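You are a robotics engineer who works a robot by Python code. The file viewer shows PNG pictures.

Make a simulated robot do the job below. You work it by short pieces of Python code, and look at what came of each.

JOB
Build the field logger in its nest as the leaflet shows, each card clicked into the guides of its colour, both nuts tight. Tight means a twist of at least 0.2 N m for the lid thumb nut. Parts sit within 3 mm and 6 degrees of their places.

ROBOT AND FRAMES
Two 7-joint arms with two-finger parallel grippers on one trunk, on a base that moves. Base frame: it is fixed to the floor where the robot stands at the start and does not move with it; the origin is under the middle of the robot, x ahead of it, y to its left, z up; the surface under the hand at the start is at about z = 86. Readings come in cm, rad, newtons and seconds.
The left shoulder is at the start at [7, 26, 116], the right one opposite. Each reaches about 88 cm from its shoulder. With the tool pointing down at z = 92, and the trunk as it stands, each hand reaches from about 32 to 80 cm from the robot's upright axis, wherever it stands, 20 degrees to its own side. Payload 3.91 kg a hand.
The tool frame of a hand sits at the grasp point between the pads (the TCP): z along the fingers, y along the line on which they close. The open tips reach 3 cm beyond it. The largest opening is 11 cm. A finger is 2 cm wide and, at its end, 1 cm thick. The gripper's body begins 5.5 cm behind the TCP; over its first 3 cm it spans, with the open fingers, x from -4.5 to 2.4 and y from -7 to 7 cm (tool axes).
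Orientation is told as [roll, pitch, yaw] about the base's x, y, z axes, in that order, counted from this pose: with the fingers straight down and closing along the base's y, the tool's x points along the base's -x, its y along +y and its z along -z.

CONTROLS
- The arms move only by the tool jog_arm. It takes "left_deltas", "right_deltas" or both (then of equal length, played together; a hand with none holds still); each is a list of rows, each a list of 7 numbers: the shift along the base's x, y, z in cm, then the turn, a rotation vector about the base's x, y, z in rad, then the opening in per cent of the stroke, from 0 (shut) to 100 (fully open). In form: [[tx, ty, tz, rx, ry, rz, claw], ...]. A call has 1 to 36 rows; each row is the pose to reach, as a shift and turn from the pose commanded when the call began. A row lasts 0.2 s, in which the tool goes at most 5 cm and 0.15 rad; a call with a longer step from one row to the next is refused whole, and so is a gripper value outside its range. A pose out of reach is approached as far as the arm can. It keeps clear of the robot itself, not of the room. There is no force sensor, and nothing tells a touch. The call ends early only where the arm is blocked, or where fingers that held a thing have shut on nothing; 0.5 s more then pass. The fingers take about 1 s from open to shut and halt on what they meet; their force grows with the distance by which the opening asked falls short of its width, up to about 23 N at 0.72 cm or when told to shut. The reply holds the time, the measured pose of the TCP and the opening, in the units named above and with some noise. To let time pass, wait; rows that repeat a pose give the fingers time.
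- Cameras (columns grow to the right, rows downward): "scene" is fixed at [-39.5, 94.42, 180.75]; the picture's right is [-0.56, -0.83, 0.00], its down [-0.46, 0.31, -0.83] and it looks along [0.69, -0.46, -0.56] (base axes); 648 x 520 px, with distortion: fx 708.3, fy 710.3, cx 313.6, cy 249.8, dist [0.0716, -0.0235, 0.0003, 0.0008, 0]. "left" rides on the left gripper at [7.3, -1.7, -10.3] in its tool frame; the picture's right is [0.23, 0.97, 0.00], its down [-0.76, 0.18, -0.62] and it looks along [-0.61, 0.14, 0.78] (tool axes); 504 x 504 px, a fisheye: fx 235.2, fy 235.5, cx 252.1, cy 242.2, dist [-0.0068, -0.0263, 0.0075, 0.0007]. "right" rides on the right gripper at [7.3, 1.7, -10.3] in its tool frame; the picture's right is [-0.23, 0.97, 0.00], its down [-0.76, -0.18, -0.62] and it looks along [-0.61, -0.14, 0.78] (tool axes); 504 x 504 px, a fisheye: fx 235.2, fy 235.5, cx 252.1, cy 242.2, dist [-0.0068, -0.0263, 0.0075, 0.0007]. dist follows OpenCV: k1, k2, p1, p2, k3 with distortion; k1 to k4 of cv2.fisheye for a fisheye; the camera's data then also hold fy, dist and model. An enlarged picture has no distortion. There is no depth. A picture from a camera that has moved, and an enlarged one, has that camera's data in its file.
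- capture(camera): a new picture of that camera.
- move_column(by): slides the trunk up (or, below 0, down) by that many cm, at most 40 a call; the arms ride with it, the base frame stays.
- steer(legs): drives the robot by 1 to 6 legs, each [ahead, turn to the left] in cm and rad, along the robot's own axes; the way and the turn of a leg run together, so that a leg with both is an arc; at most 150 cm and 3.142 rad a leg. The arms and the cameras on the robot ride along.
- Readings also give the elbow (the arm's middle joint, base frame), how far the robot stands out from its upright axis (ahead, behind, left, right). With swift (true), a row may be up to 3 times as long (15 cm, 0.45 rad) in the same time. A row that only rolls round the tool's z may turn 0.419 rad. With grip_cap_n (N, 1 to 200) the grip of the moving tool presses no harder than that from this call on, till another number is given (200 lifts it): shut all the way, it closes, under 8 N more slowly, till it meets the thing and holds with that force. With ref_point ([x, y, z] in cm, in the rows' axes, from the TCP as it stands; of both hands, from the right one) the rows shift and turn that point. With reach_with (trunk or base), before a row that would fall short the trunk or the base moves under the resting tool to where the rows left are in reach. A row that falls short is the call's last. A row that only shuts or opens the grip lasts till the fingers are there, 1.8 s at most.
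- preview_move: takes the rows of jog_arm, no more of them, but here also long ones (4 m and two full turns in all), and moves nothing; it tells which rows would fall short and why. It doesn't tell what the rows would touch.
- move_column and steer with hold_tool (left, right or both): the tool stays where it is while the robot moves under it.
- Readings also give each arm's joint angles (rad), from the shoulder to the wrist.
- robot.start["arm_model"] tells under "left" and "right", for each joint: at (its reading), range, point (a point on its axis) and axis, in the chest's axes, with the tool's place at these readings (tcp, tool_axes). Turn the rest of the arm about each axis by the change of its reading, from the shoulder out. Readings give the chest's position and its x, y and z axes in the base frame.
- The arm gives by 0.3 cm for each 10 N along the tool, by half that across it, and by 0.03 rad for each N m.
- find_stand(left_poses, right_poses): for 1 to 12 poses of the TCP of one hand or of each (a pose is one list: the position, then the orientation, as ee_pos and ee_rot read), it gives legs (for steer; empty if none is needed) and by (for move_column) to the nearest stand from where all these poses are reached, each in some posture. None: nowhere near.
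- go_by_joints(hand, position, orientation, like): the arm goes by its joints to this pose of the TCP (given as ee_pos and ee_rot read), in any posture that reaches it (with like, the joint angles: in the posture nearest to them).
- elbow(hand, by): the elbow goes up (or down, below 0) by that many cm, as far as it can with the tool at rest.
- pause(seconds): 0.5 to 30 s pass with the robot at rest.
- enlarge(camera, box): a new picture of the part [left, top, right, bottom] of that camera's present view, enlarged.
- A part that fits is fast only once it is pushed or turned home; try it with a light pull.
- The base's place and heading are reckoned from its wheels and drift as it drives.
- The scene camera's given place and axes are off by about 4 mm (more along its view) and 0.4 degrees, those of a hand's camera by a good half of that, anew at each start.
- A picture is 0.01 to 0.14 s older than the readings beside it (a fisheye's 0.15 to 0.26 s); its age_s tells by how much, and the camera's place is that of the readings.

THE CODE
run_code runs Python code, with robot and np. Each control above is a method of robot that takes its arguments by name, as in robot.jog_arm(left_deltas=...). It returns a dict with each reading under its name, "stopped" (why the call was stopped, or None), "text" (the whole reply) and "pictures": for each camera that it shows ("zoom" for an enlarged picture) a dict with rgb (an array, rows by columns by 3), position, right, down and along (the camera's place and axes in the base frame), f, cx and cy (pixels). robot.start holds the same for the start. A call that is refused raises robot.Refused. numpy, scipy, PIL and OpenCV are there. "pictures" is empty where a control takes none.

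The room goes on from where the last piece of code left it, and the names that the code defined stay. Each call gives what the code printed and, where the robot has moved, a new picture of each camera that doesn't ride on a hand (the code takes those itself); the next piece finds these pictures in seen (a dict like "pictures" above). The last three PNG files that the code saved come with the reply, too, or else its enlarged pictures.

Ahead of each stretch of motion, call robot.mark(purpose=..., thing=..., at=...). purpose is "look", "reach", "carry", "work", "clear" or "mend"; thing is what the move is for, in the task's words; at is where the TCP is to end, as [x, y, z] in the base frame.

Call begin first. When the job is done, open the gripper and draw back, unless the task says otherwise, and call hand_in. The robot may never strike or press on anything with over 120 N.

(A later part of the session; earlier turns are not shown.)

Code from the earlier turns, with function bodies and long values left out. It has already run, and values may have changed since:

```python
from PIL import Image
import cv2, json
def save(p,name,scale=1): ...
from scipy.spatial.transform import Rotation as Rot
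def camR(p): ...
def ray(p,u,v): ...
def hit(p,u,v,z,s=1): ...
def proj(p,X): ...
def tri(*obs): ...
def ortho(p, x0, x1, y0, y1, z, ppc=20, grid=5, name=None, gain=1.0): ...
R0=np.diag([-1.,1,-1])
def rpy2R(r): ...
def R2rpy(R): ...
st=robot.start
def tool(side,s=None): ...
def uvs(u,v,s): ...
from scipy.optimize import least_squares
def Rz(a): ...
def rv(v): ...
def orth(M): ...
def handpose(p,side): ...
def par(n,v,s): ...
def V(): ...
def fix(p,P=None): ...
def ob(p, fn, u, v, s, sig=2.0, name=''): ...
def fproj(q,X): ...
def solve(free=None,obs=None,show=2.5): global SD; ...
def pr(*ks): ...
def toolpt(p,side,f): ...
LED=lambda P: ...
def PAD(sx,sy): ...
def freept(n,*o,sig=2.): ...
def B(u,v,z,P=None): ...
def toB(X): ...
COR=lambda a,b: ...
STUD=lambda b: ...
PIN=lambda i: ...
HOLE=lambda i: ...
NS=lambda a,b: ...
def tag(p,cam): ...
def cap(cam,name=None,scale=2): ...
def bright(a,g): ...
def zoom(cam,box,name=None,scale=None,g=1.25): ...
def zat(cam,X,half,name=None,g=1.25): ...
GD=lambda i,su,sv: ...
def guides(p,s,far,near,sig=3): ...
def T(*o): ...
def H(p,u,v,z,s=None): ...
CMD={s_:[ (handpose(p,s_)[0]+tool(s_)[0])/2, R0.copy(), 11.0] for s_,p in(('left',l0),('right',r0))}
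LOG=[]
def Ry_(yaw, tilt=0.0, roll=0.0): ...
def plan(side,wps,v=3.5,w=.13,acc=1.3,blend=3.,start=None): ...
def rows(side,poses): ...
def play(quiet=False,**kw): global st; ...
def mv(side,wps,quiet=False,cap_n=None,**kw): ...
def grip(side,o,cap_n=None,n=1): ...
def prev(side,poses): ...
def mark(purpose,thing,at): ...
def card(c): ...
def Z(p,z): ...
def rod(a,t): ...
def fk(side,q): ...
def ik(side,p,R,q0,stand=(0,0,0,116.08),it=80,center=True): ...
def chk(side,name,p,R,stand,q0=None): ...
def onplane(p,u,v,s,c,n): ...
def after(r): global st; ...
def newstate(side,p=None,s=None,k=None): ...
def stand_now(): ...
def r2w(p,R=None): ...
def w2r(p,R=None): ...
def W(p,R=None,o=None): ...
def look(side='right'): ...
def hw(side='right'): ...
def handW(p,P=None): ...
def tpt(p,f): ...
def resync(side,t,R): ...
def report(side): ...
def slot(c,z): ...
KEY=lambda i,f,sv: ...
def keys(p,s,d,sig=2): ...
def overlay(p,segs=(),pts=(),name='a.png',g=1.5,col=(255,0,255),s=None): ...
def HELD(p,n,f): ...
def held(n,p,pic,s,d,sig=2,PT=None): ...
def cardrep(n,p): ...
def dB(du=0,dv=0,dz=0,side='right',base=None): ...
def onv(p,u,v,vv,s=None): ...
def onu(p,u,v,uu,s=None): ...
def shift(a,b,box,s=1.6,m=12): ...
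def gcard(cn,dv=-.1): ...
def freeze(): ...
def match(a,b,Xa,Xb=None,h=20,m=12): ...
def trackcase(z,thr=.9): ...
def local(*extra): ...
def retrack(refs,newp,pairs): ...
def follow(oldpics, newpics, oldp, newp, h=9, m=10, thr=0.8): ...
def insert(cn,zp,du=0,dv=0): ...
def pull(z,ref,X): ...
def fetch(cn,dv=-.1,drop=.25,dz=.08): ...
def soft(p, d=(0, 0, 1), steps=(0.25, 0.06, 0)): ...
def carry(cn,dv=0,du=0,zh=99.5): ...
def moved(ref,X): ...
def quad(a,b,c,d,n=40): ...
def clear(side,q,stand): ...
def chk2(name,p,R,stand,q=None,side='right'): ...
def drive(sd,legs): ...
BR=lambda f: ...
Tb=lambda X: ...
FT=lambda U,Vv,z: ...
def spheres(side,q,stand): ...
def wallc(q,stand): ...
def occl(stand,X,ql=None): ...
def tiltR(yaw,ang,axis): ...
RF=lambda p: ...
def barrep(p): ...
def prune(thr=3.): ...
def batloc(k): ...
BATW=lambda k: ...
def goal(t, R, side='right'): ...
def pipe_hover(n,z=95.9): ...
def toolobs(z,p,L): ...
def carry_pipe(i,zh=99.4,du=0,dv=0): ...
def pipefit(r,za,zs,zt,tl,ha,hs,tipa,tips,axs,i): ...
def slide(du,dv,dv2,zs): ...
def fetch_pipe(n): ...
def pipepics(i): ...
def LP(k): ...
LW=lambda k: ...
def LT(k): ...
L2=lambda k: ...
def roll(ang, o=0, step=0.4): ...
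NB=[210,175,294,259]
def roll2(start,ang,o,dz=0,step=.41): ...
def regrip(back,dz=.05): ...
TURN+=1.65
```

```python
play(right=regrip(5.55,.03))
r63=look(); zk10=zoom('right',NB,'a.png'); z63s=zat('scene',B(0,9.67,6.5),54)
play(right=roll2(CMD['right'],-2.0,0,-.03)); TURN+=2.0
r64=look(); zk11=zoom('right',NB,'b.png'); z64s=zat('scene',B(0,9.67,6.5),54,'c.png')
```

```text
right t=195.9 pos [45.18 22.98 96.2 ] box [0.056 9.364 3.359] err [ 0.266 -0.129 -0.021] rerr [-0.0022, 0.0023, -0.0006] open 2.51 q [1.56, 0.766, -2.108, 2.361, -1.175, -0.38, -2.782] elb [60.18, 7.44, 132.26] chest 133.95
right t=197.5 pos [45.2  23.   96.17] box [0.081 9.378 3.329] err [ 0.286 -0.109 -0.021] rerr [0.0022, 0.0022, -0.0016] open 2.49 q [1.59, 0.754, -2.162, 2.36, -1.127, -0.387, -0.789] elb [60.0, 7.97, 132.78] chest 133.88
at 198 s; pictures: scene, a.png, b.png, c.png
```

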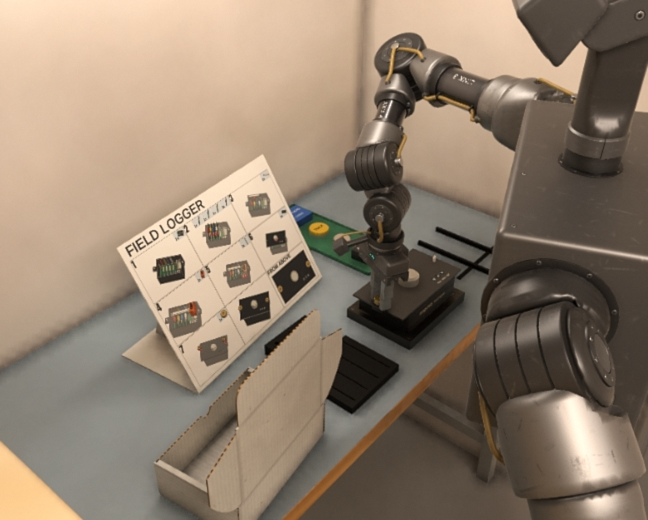

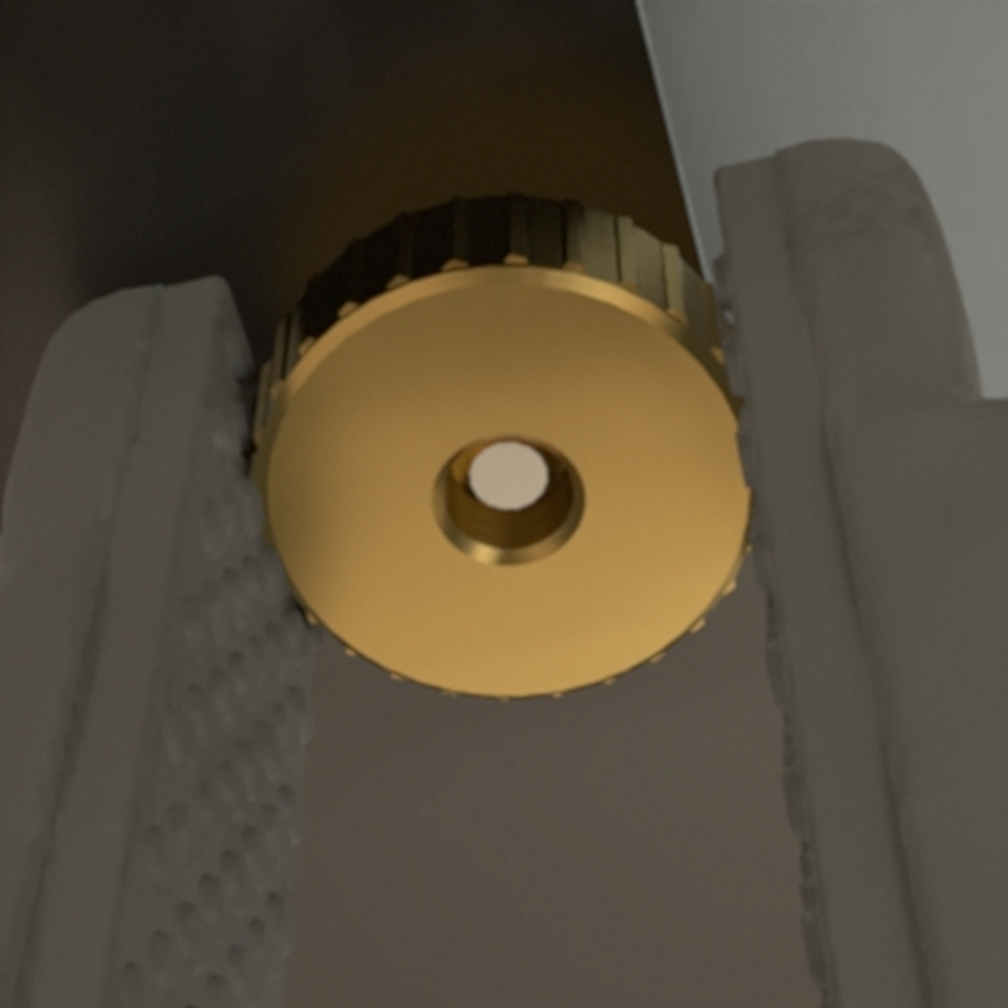

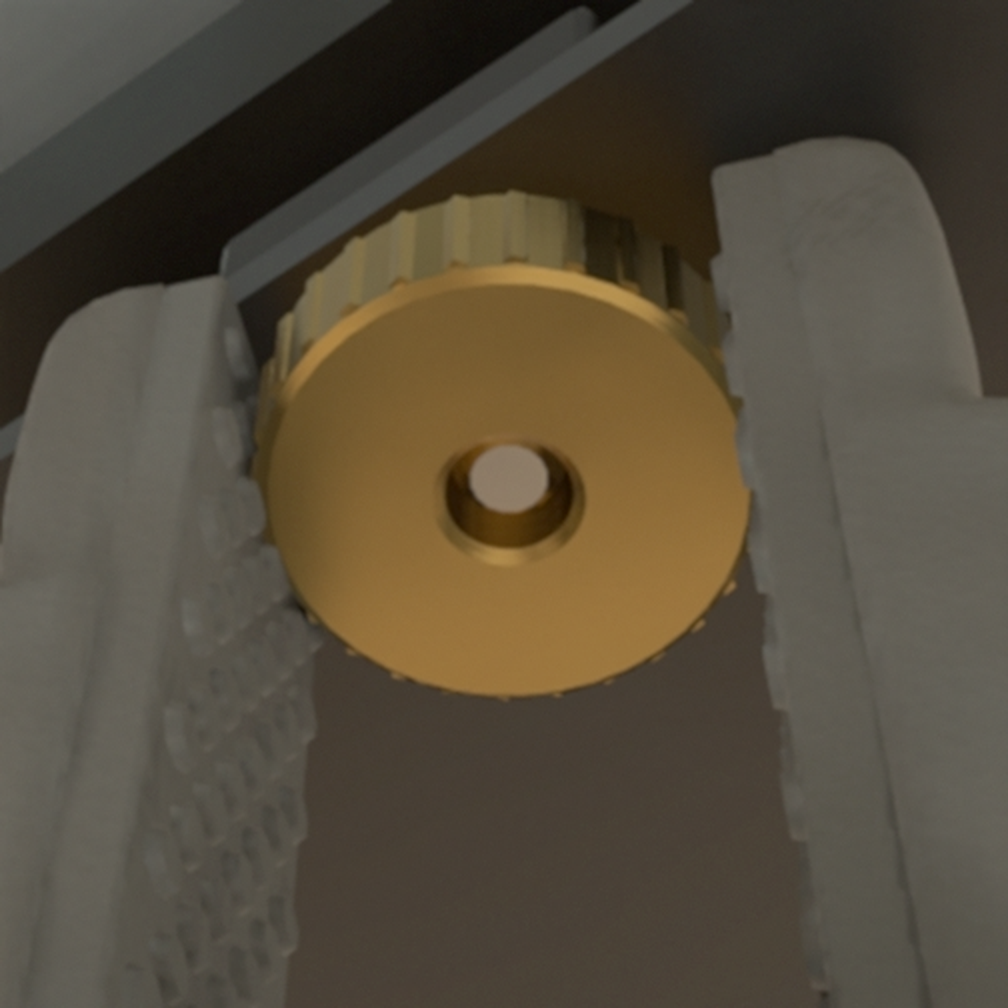

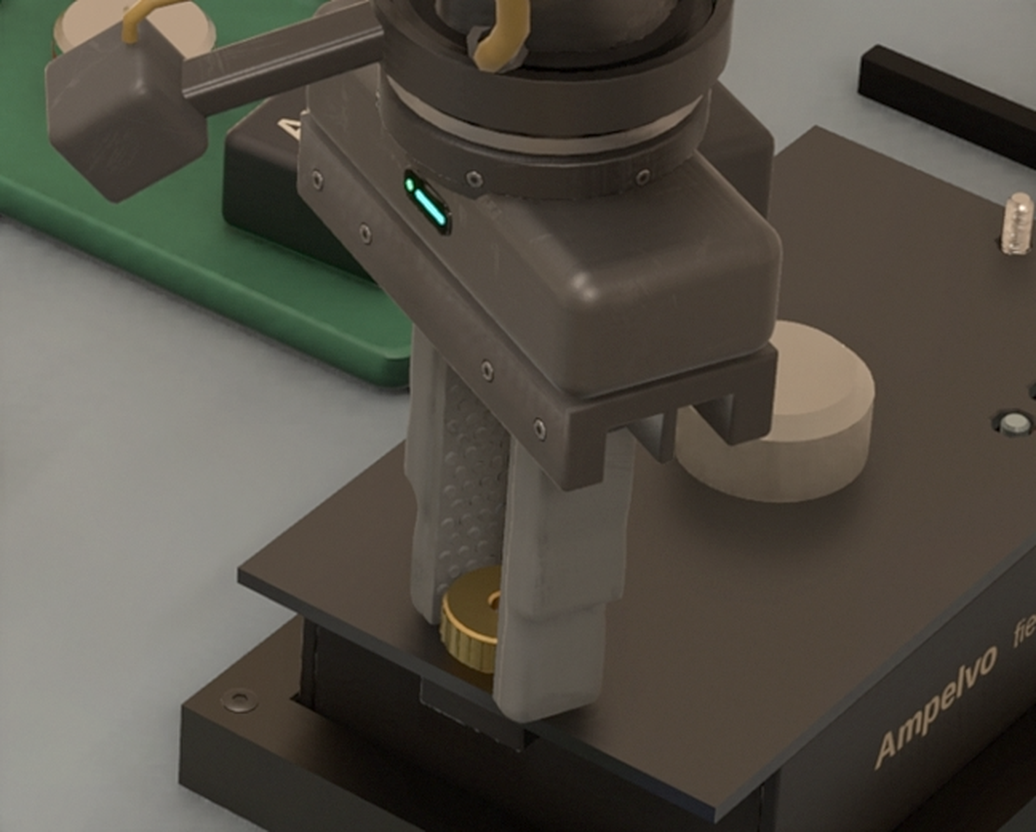

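```python
play(right=roll2(CMD['right'],-1.4,0,-.02,step=.3)); TURN+=1.4
r65=look(); zk12=zoom('right',NB,'b.png'); z65s=zat('scene',B(0,9.67,6.5),54,'c.png')
```

```text
right t=199.2 pos [44.99 23.03 96.32] box [-0.112  9.466  3.479] err [ 0.076 -0.079  0.149] rerr [0.0046, 0.0002, 0.0074] open 2.43 q [1.595, 0.747, -2.187, 2.356, -1.105, -0.398, 0.597] elb [60.06, 8.13, 133.0] chest 134.26
at 199 s; pictures: scene, b.png, c.png
```

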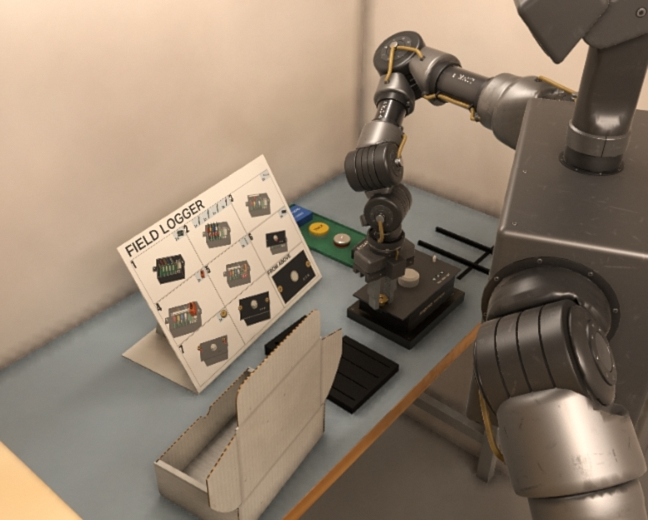

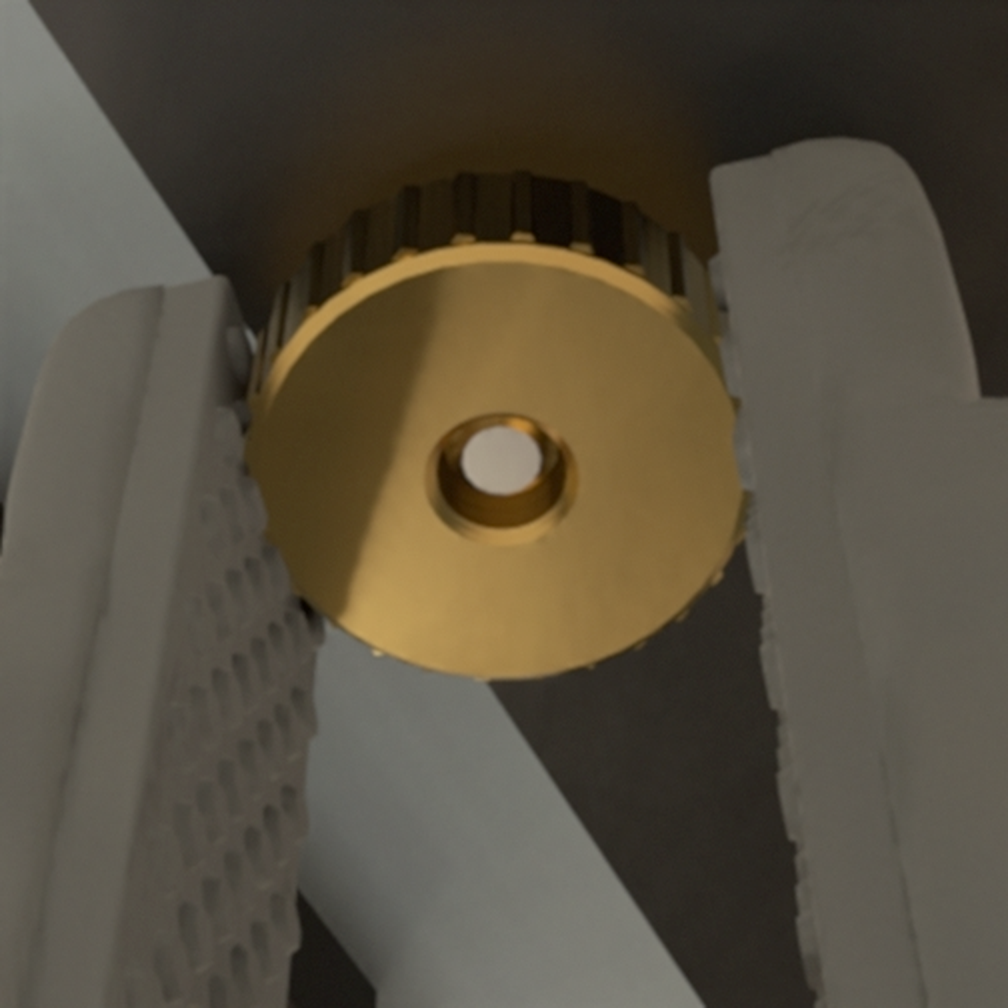

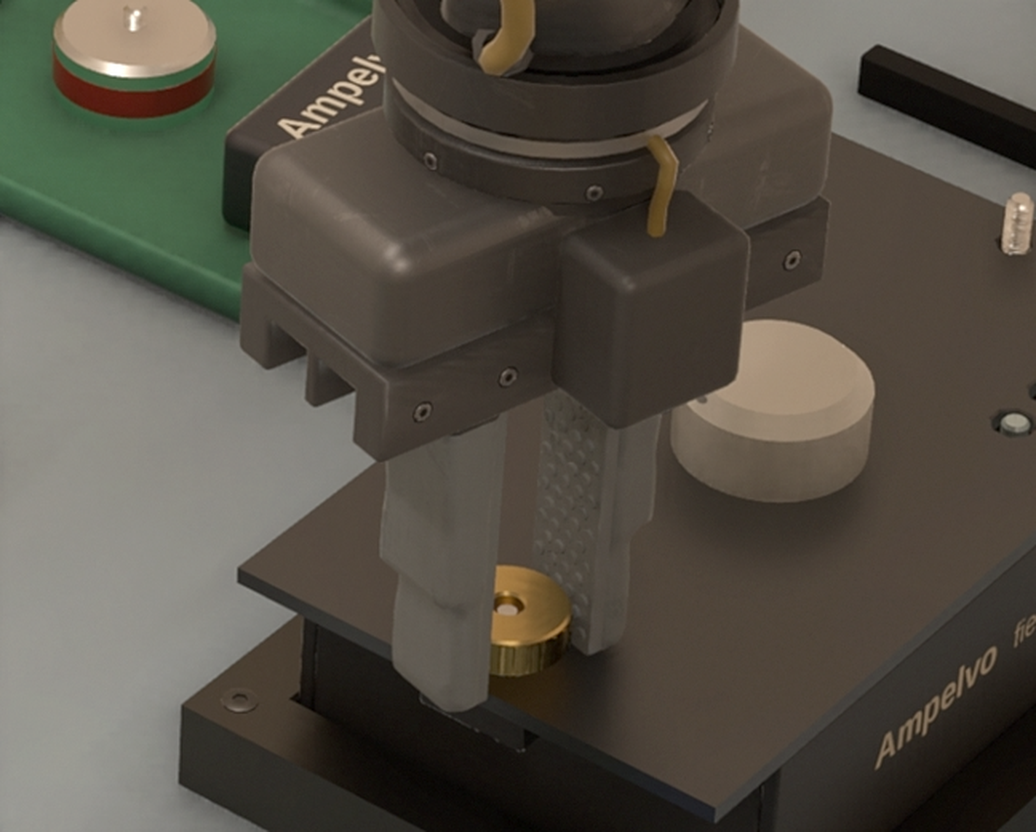

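```python
za=zat('scene',B(0,9.67,1.5),14)
play(right=roll2(CMD['right'],-.56,0,0,step=.2)); TURN+=.56
r66=look(); zk13=zoom('right',NB,'b.png'); zb=zat('scene',B(0,9.67,1.5),14); z66s=zat('scene',B(0,9.67,6.5),54,'c.png')
z66w=zoom('right',[130,10,370,250])
Image.fromarray(np.hstack([bright(za['rgb'],1.4),bright(zb['rgb'],1.4)])).save('a.png')
```

```text
right t=200.3 pos [45.11 23.   96.25] box [-0.005  9.403  3.409] err [ 0.196 -0.109  0.079] rerr [-0.0012, -0.0049, 0.0062] open 2.5 q [1.59, 0.744, -2.175, 2.356, -1.122, -0.396, 1.169] elb [60.38, 8.12, 133.19] chest 134.24
at 200 s; pictures: scene, b.png, c.png, a.png
```

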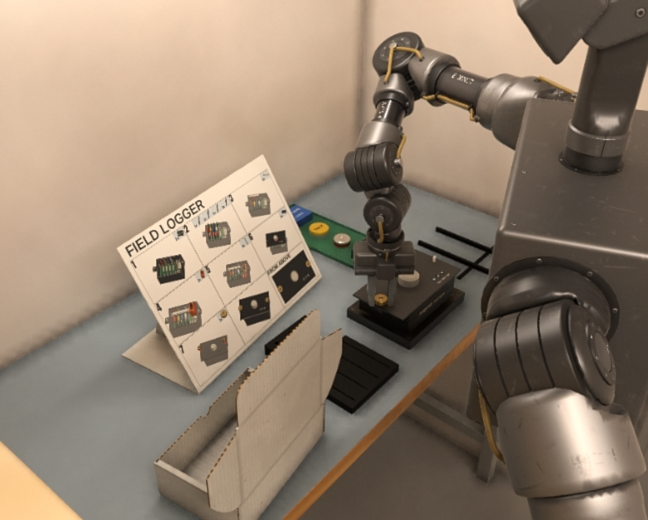

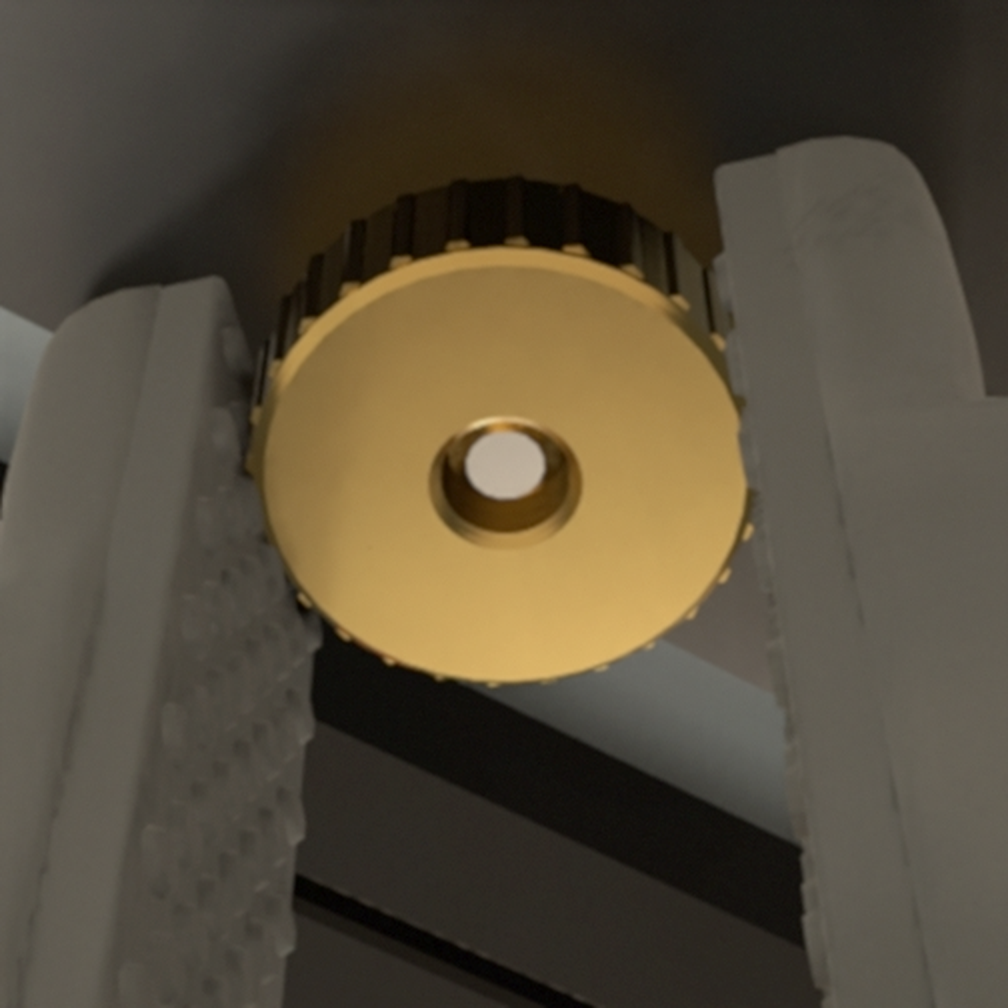

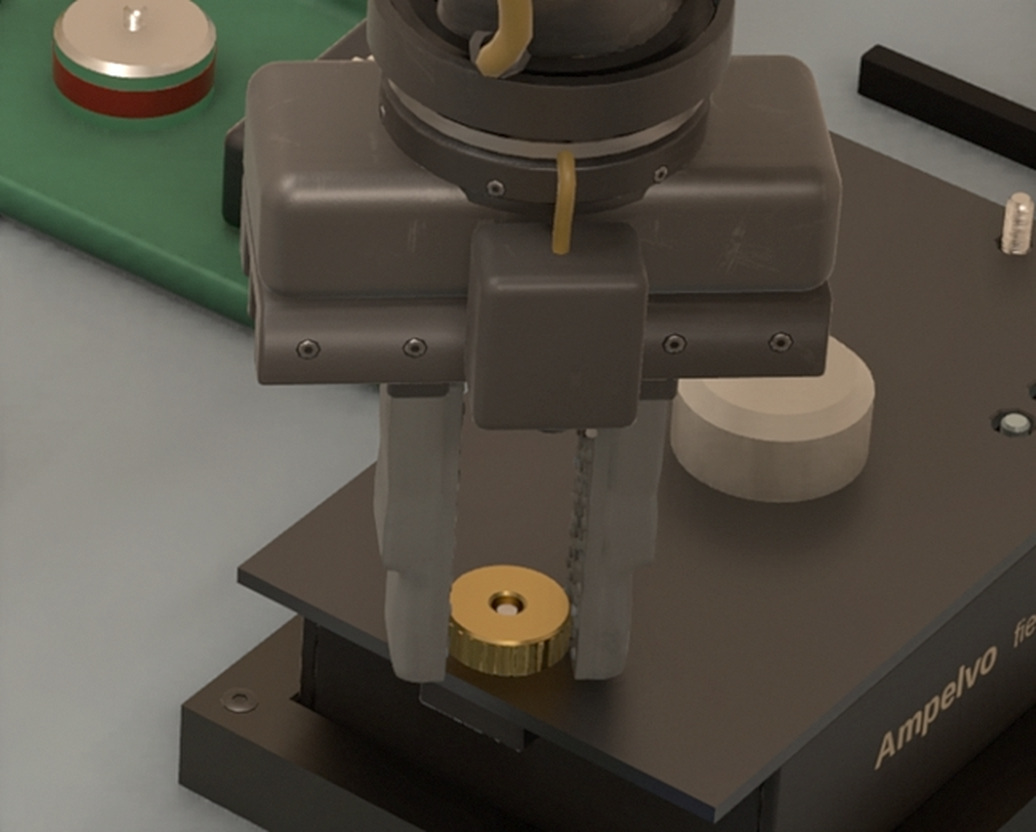

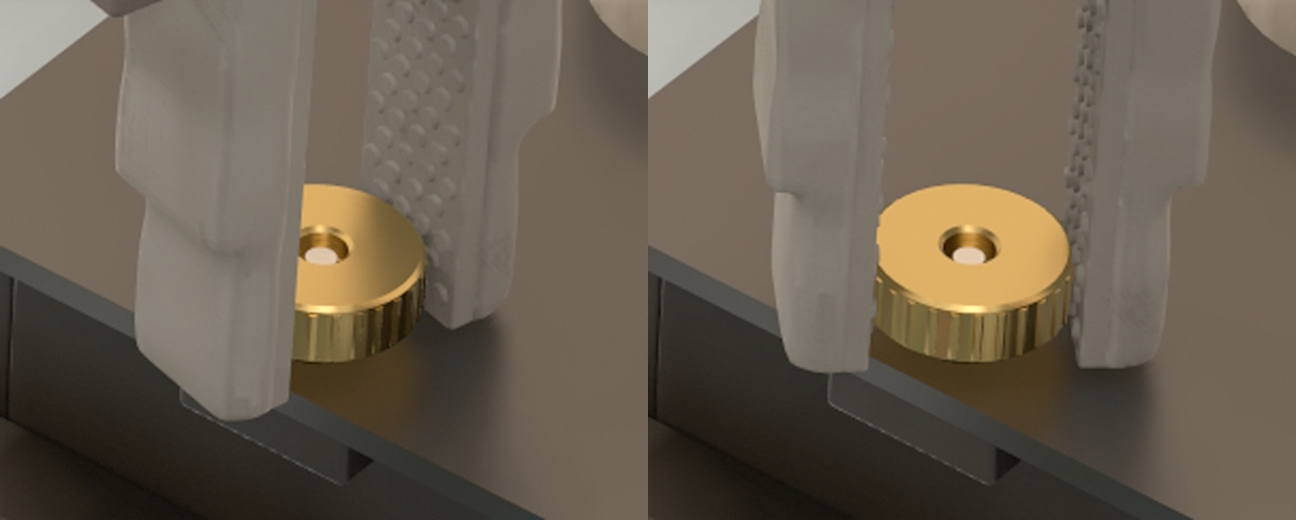

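```python
def ridge(z,c,pts,zz):
    C=H(z,*c,zz); out=[]
    for uv in pts:
        d=H(z,*uv,zz-.1)-C; out.append(np.arctan2(d[1],d[0]))
    return np.unwrap(out)
zz=B(0,0,1.78)[2]
a=ridge(zk12,(501.5,478),[(404,254),(462,240),(523,237),(582,248),(635,271)],zz)
b=ridge(zk13,(505,482),[(349,289),(400,262),(457,246),(517,242),(576,250),(631,272),(679,302)],zz)
c=ridge(zk11,(509,500),[(400,282),(457,265),(517,261),(576,269)],zz)
for x in(c,a,b): print(x,np.diff(x),np.diff(x).mean(),[np.round(np.angle(np.exp(1j*n*x).mean())/n,3) for n in(24,26,28)],[np.round(abs(np.exp(1j*n*x).mean()),3) for n in(24,25,26,27,28)])
im=np.vstack([bright(za['rgb'],1.6)[270:380,210:440],bright(zb['rgb'],1.6)[270:380,210:440]]); Image.fromarray(im).resize((920,880),Image.LANCZOS).save('a.png')
for cmd,s_ in LOG[-16:]:
    if cmd: print(s_['clock'],s_['right_ee_rot'],round(Rot.from_matrix(Rot.from_euler('xyz',s_['right_ee_rot']).as_matrix()@R0@cmd['right'][1].T).as_rotvec()[2],4),s_['right_opening'])
```

```text
[1.581 1.355 1.129 0.905] [-0.226 -0.225 -0.224] -0.22541022142059522 [np.float64(0.064), np.float64(-0.087), np.float64(0.008)] [np.float64(0.582), np.float64(0.756), np.float64(0.892), np.float64(0.976), np.float64(0.999)]
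[ 0.142 -0.084 -0.312 -0.537 -0.76 ] [-0.226 -0.228 -0.225 -0.223] -0.22554710409056083 [np.float64(-0.05), np.float64(-0.069), np.float64(-0.086)] [np.float64(0.399), np.float64(0.637), np.float64(0.837), np.float64(0.965), np.float64(0.998)]
[-0.16  -0.387 -0.613 -0.839 -1.063 -1.292 -1.518] [-0.227 -0.226 -0.226 -0.224 -0.229 -0.226] -0.226255172656151 [np.float64(-0.049), np.float64(-0.114), np.float64(0.059)] [np.float64(0.048), np.float64(0.372), np.float64(0.705), np.float64(0.939), np.float64(0.995)]
159.2 [0.006, -0.001, 0.204] -0.0036 2.47
160.6 [-0.003, -0.008, 0.212] 0.0044 2.47
161.5 [-0.003, 0.003, 0.212] 0.0044 2.47
163.4 [-0.002, 0.004, -2.393] -0.0006 2.46
165.9 [-0.004, 0.006, 0.988] -0.0027 2.46
170.5 [-0.006, 0.004, 0.26] 0.0024 2.49
174.5 [-0.001, 0.005, 0.994] 0.0032 2.49
179.1 [-0.005, 0.003, 0.262] 0.0044 2.48
182.7 [-0.003, 0.004, 0.995] 0.0042 2.45
187.3 [0.0, 0.004, 0.266] 0.0084 2.45
189.9 [-0.001, 0.002, 2.643] 0.0022 2.45
191.3 [0.0, 0.007, 0.992] 0.0012 2.45
195.9 [-0.001, 0.003, 0.257] -0.0006 2.51
197.5 [-0.002, 0.002, -1.744] -0.0016 2.49
199.2 [-0.004, 0.0, -3.135] 0.0074 2.43
200.3 [-0.001, 0.005, 2.587] 0.0062 2.5
at 200 s; pictures: a.png
```

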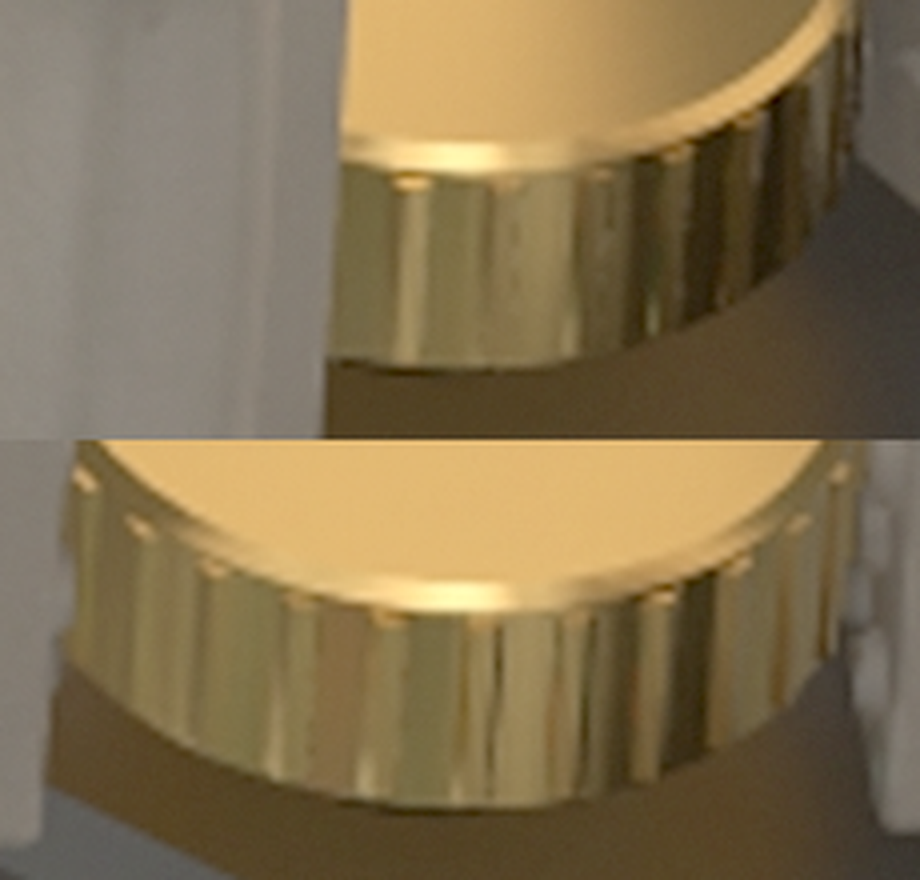

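```python
play(right=roll2(CMD['right'],-.16,0,0,step=.14)); TURN+=.16
r67=look(); zk14=zoom('right',NB,'b.png'); zc=zat('scene',B(0,9.67,1.5),14)
im=np.vstack([bright(z_['rgb'],1.6)[270:380,210:440] for z_ in(zb,zc)]); Image.fromarray(im).resize((920,880),Image.LANCZOS).save('a.png')
```

```text
right t=201.2 pos [45.12 23.   96.27] box [0.004 9.4   3.429] err [ 0.206 -0.109  0.099] rerr [-0.0006, -0.0045, 0.0062] open 2.48 q [1.588, 0.745, -2.171, 2.358, -1.126, -0.398, 1.33] elb [59.99, 8.53, 133.18] chest 134.31
at 201 s; pictures: scene, b.png, a.png
```

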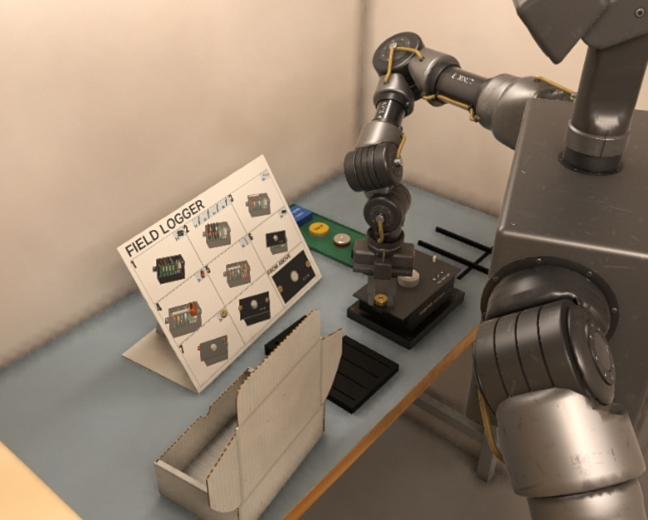

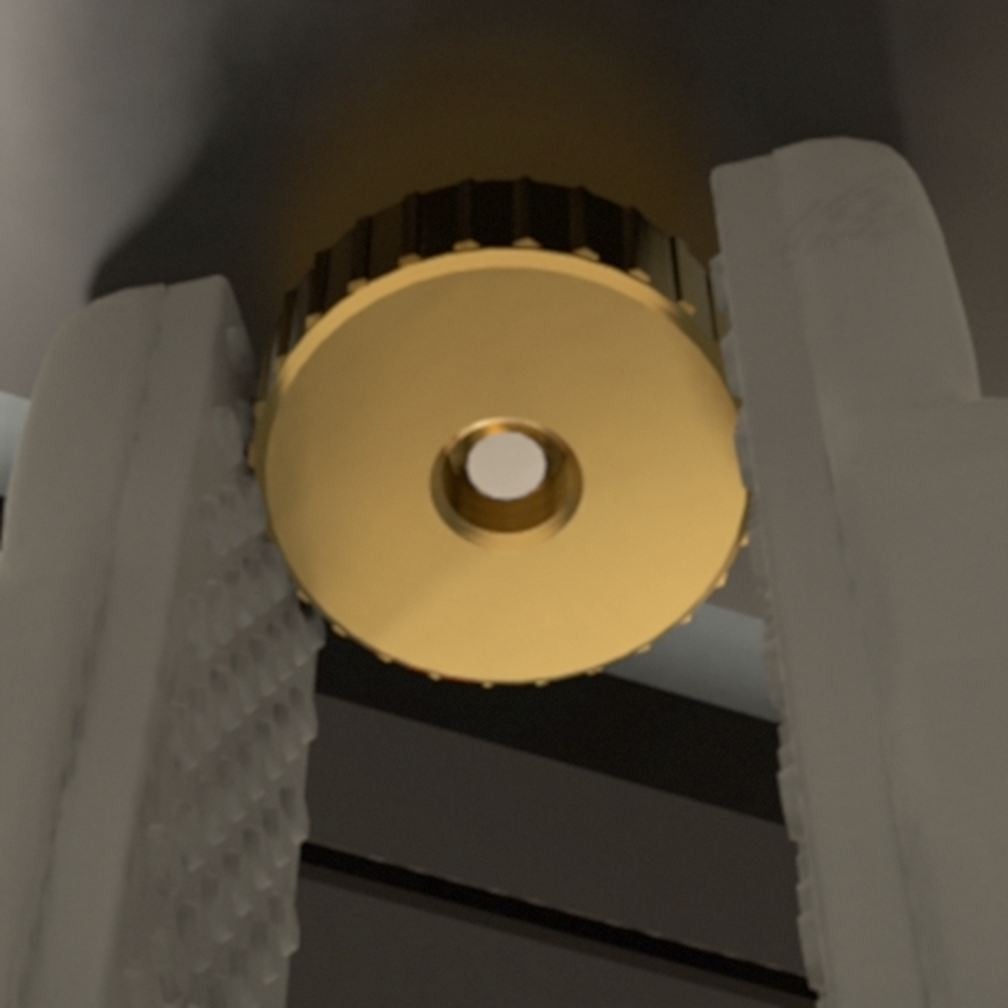

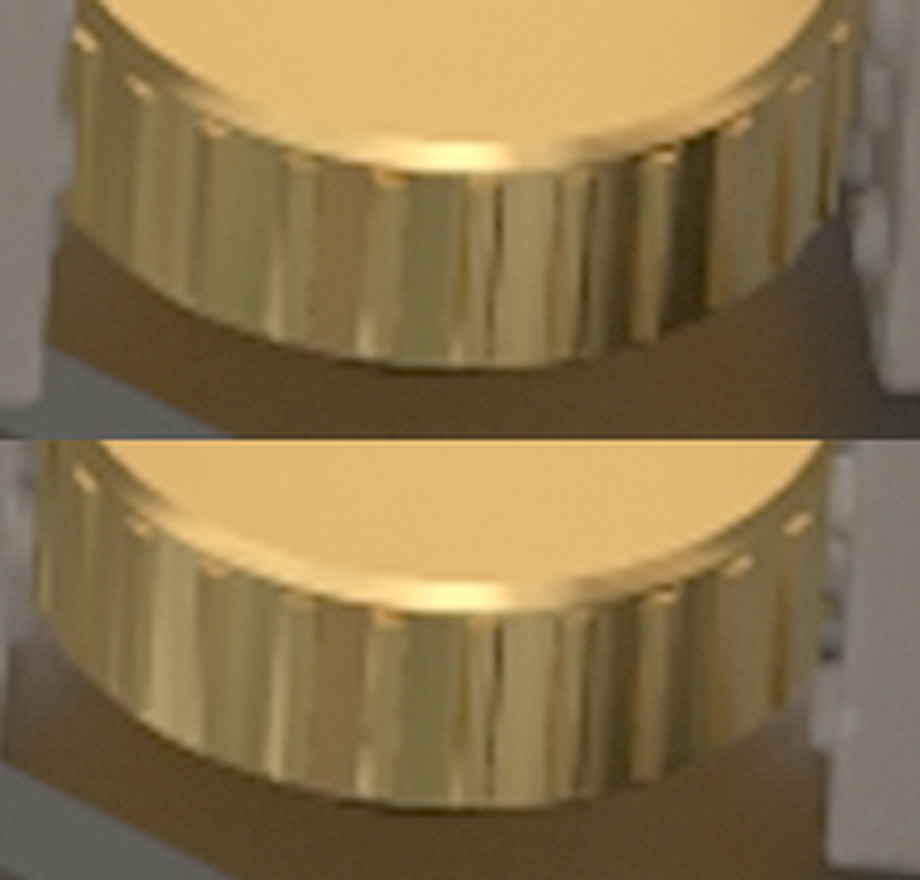

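```python
WB=[90,5,410,325]
w0=zoom('right',WB,'a.png'); s0=zat('scene',B(0,9.67,9.5),54); q0=np.array(st['right_joint angles']); print(w0.get('age_s'))
mark('clear','thumb nut',CMD['right'][0])
play(right=[(CMD['right'][0].copy(),CMD['right'][1],4.4)])
r68=look()
w1=zoom('right',WB,'b.png'); s1=zat('scene',B(0,9.67,9.5),54,'c.png')
print(np.array(st['right_joint angles'])-q0)
```

```text
0.223
right t=202.6 pos [45.12 23.   96.24] box [0.004 9.4   3.399] err [ 0.206 -0.109  0.069] rerr [0.0001, -0.0038, 0.0022] open 4.38 q [1.587, 0.745, -2.171, 2.356, -1.124, -0.396, 1.33] elb [60.18, 8.27, 132.94] chest 134.31
[-0.001  0.     0.    -0.002  0.002  0.002  0.   ]
at 203 s; pictures: scene, a.png, b.png, c.png
```

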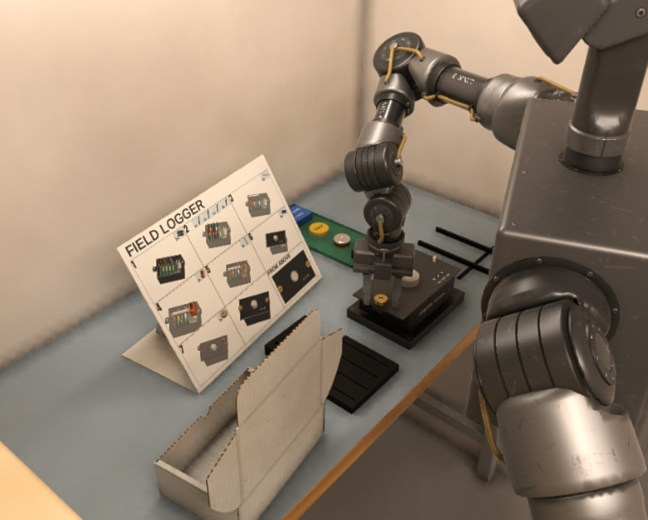

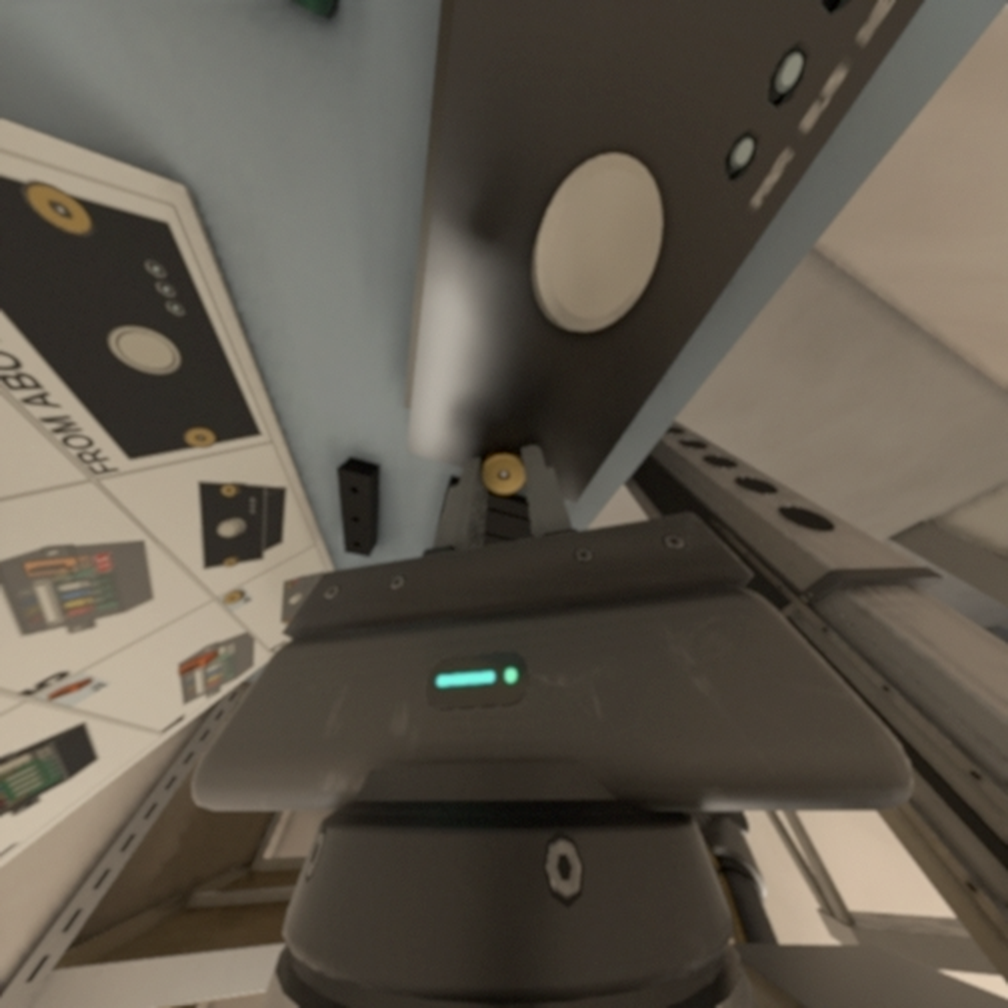

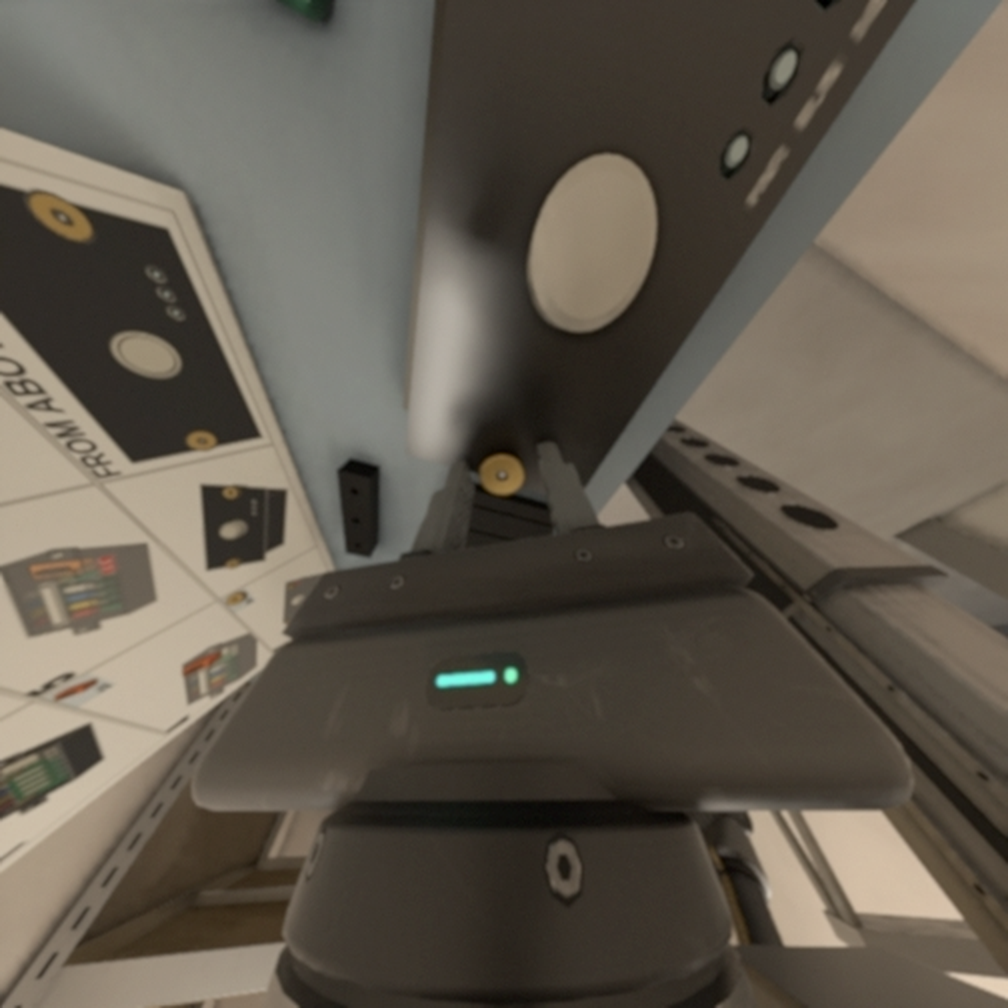

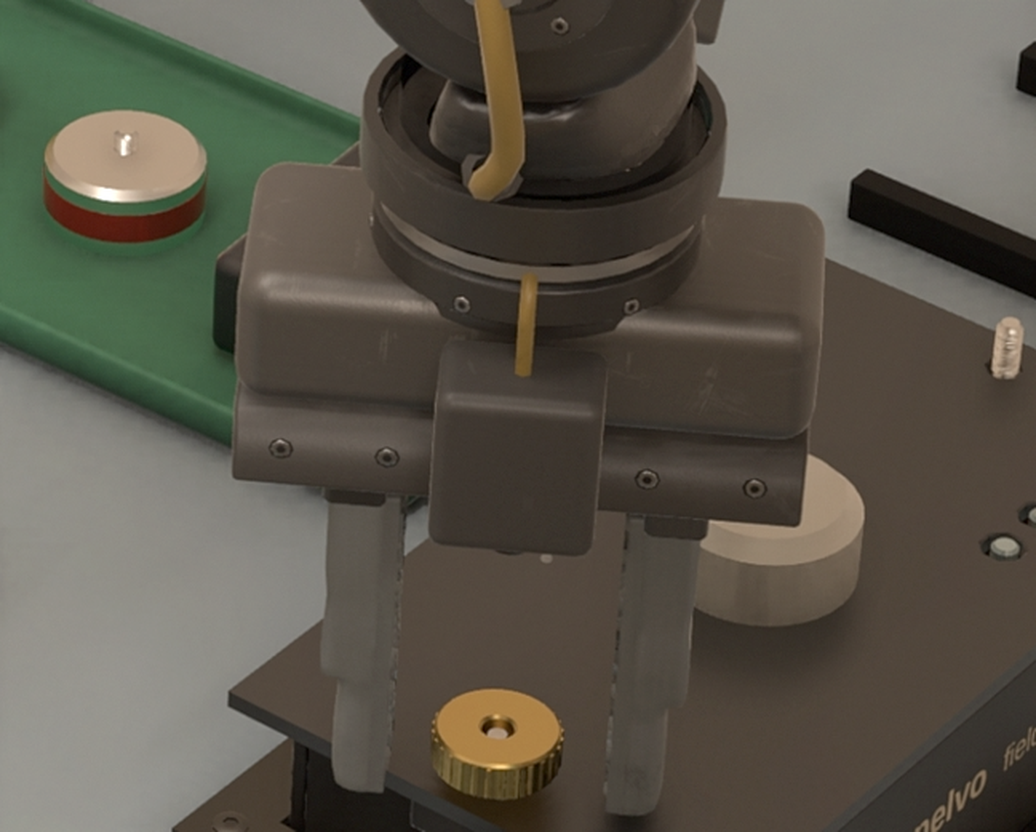

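```python
def gray(z): return cv2.cvtColor(np.ascontiguousarray(z['rgb']),cv2.COLOR_RGB2GRAY)
def spring(w0,w1,mask):
    g0,g1=gray(w0),gray(w1); g1=np.clip(g1.astype(float)*g0.mean()/g1.mean(),0,255).astype(np.uint8)
    p0=cv2.goodFeaturesToTrack(g0,200,.02,8,mask=mask); p1,ok,_=cv2.calcOpticalFlowPyrLK(g0,g1,p0,None,winSize=(17,17))
    p0,p1=p0[ok==1],p1[ok==1]
    M=np.array([w0['right'],w0['down'],w0['along']]).T
    ray=lambda p:(lambda d:d/np.linalg.norm(d,axis=1)[:,None])(np.c_[(p[:,0]-w0['cx'])/w0['f'],(p[:,1]-w0['cy'])/w0['f'],np.ones(len(p))]@M.T)
    a,b=ray(p0),ray(p1); dist=np.clip(20/np.maximum(-a[:,2],.05),20,45)
    f=lambda x:((lambda d:d/np.linalg.norm(d,axis=1)[:,None])(a*dist[:,None]-x[3:])@rv(x[:3])-b).ravel()
    so=least_squares(f,np.zeros(6),loss='soft_l1',f_scale=5e-4); return so.x.round(4).tolist(),len(a)
m=np.zeros((504,504),np.uint8); m[60:,:85]=255; m[60:280,:190]=255; m[200:,460:]=255; m[200:255,340:]=255
print(spring(w0,w1,m), s0.get('age_s'),s1.get('age_s'),w0.get('age_s'),w1.get('age_s'))
g0,g1=gray(s0),gray(s1)
p0=np.float32([(281,448),(387,457),(647,480),(755,488),(461,304),(631,306),(524,370),(560,25),(484,185)]).reshape(-1,1,2)/1.6
p1,ok,_=cv2.calcOpticalFlowPyrLK(g1,g0,p0,None,winSize=(17,17)); print(((p0-p1)*1.6).reshape(-1,2))
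ages=[]
for i in range(4): ages.append(zoom('right',WB).get('age_s'))
print(ages)
Image.fromarray(np.clip(128+3*(g1.astype(int)-g0),0,255).astype(np.uint8)).save('a.png')
```

```text
([0.0014, -0.0002, -0.0096, -0.1253, -0.1396, -0.0491], 113) 0.091 0.111 0.223 0.21
[[ 1.648  0.321]
 [ 1.819  0.498]
 [56.578  7.105]
 [ 1.842  1.311]
 [ 1.826  0.705]
 [ 1.899  0.933]
 [ 1.527  0.653]
 [ 1.979  0.485]
 [ 1.945  1.125]]
[0.21, 0.21, 0.21, 0.21]
at 203 s; pictures: a.png
```

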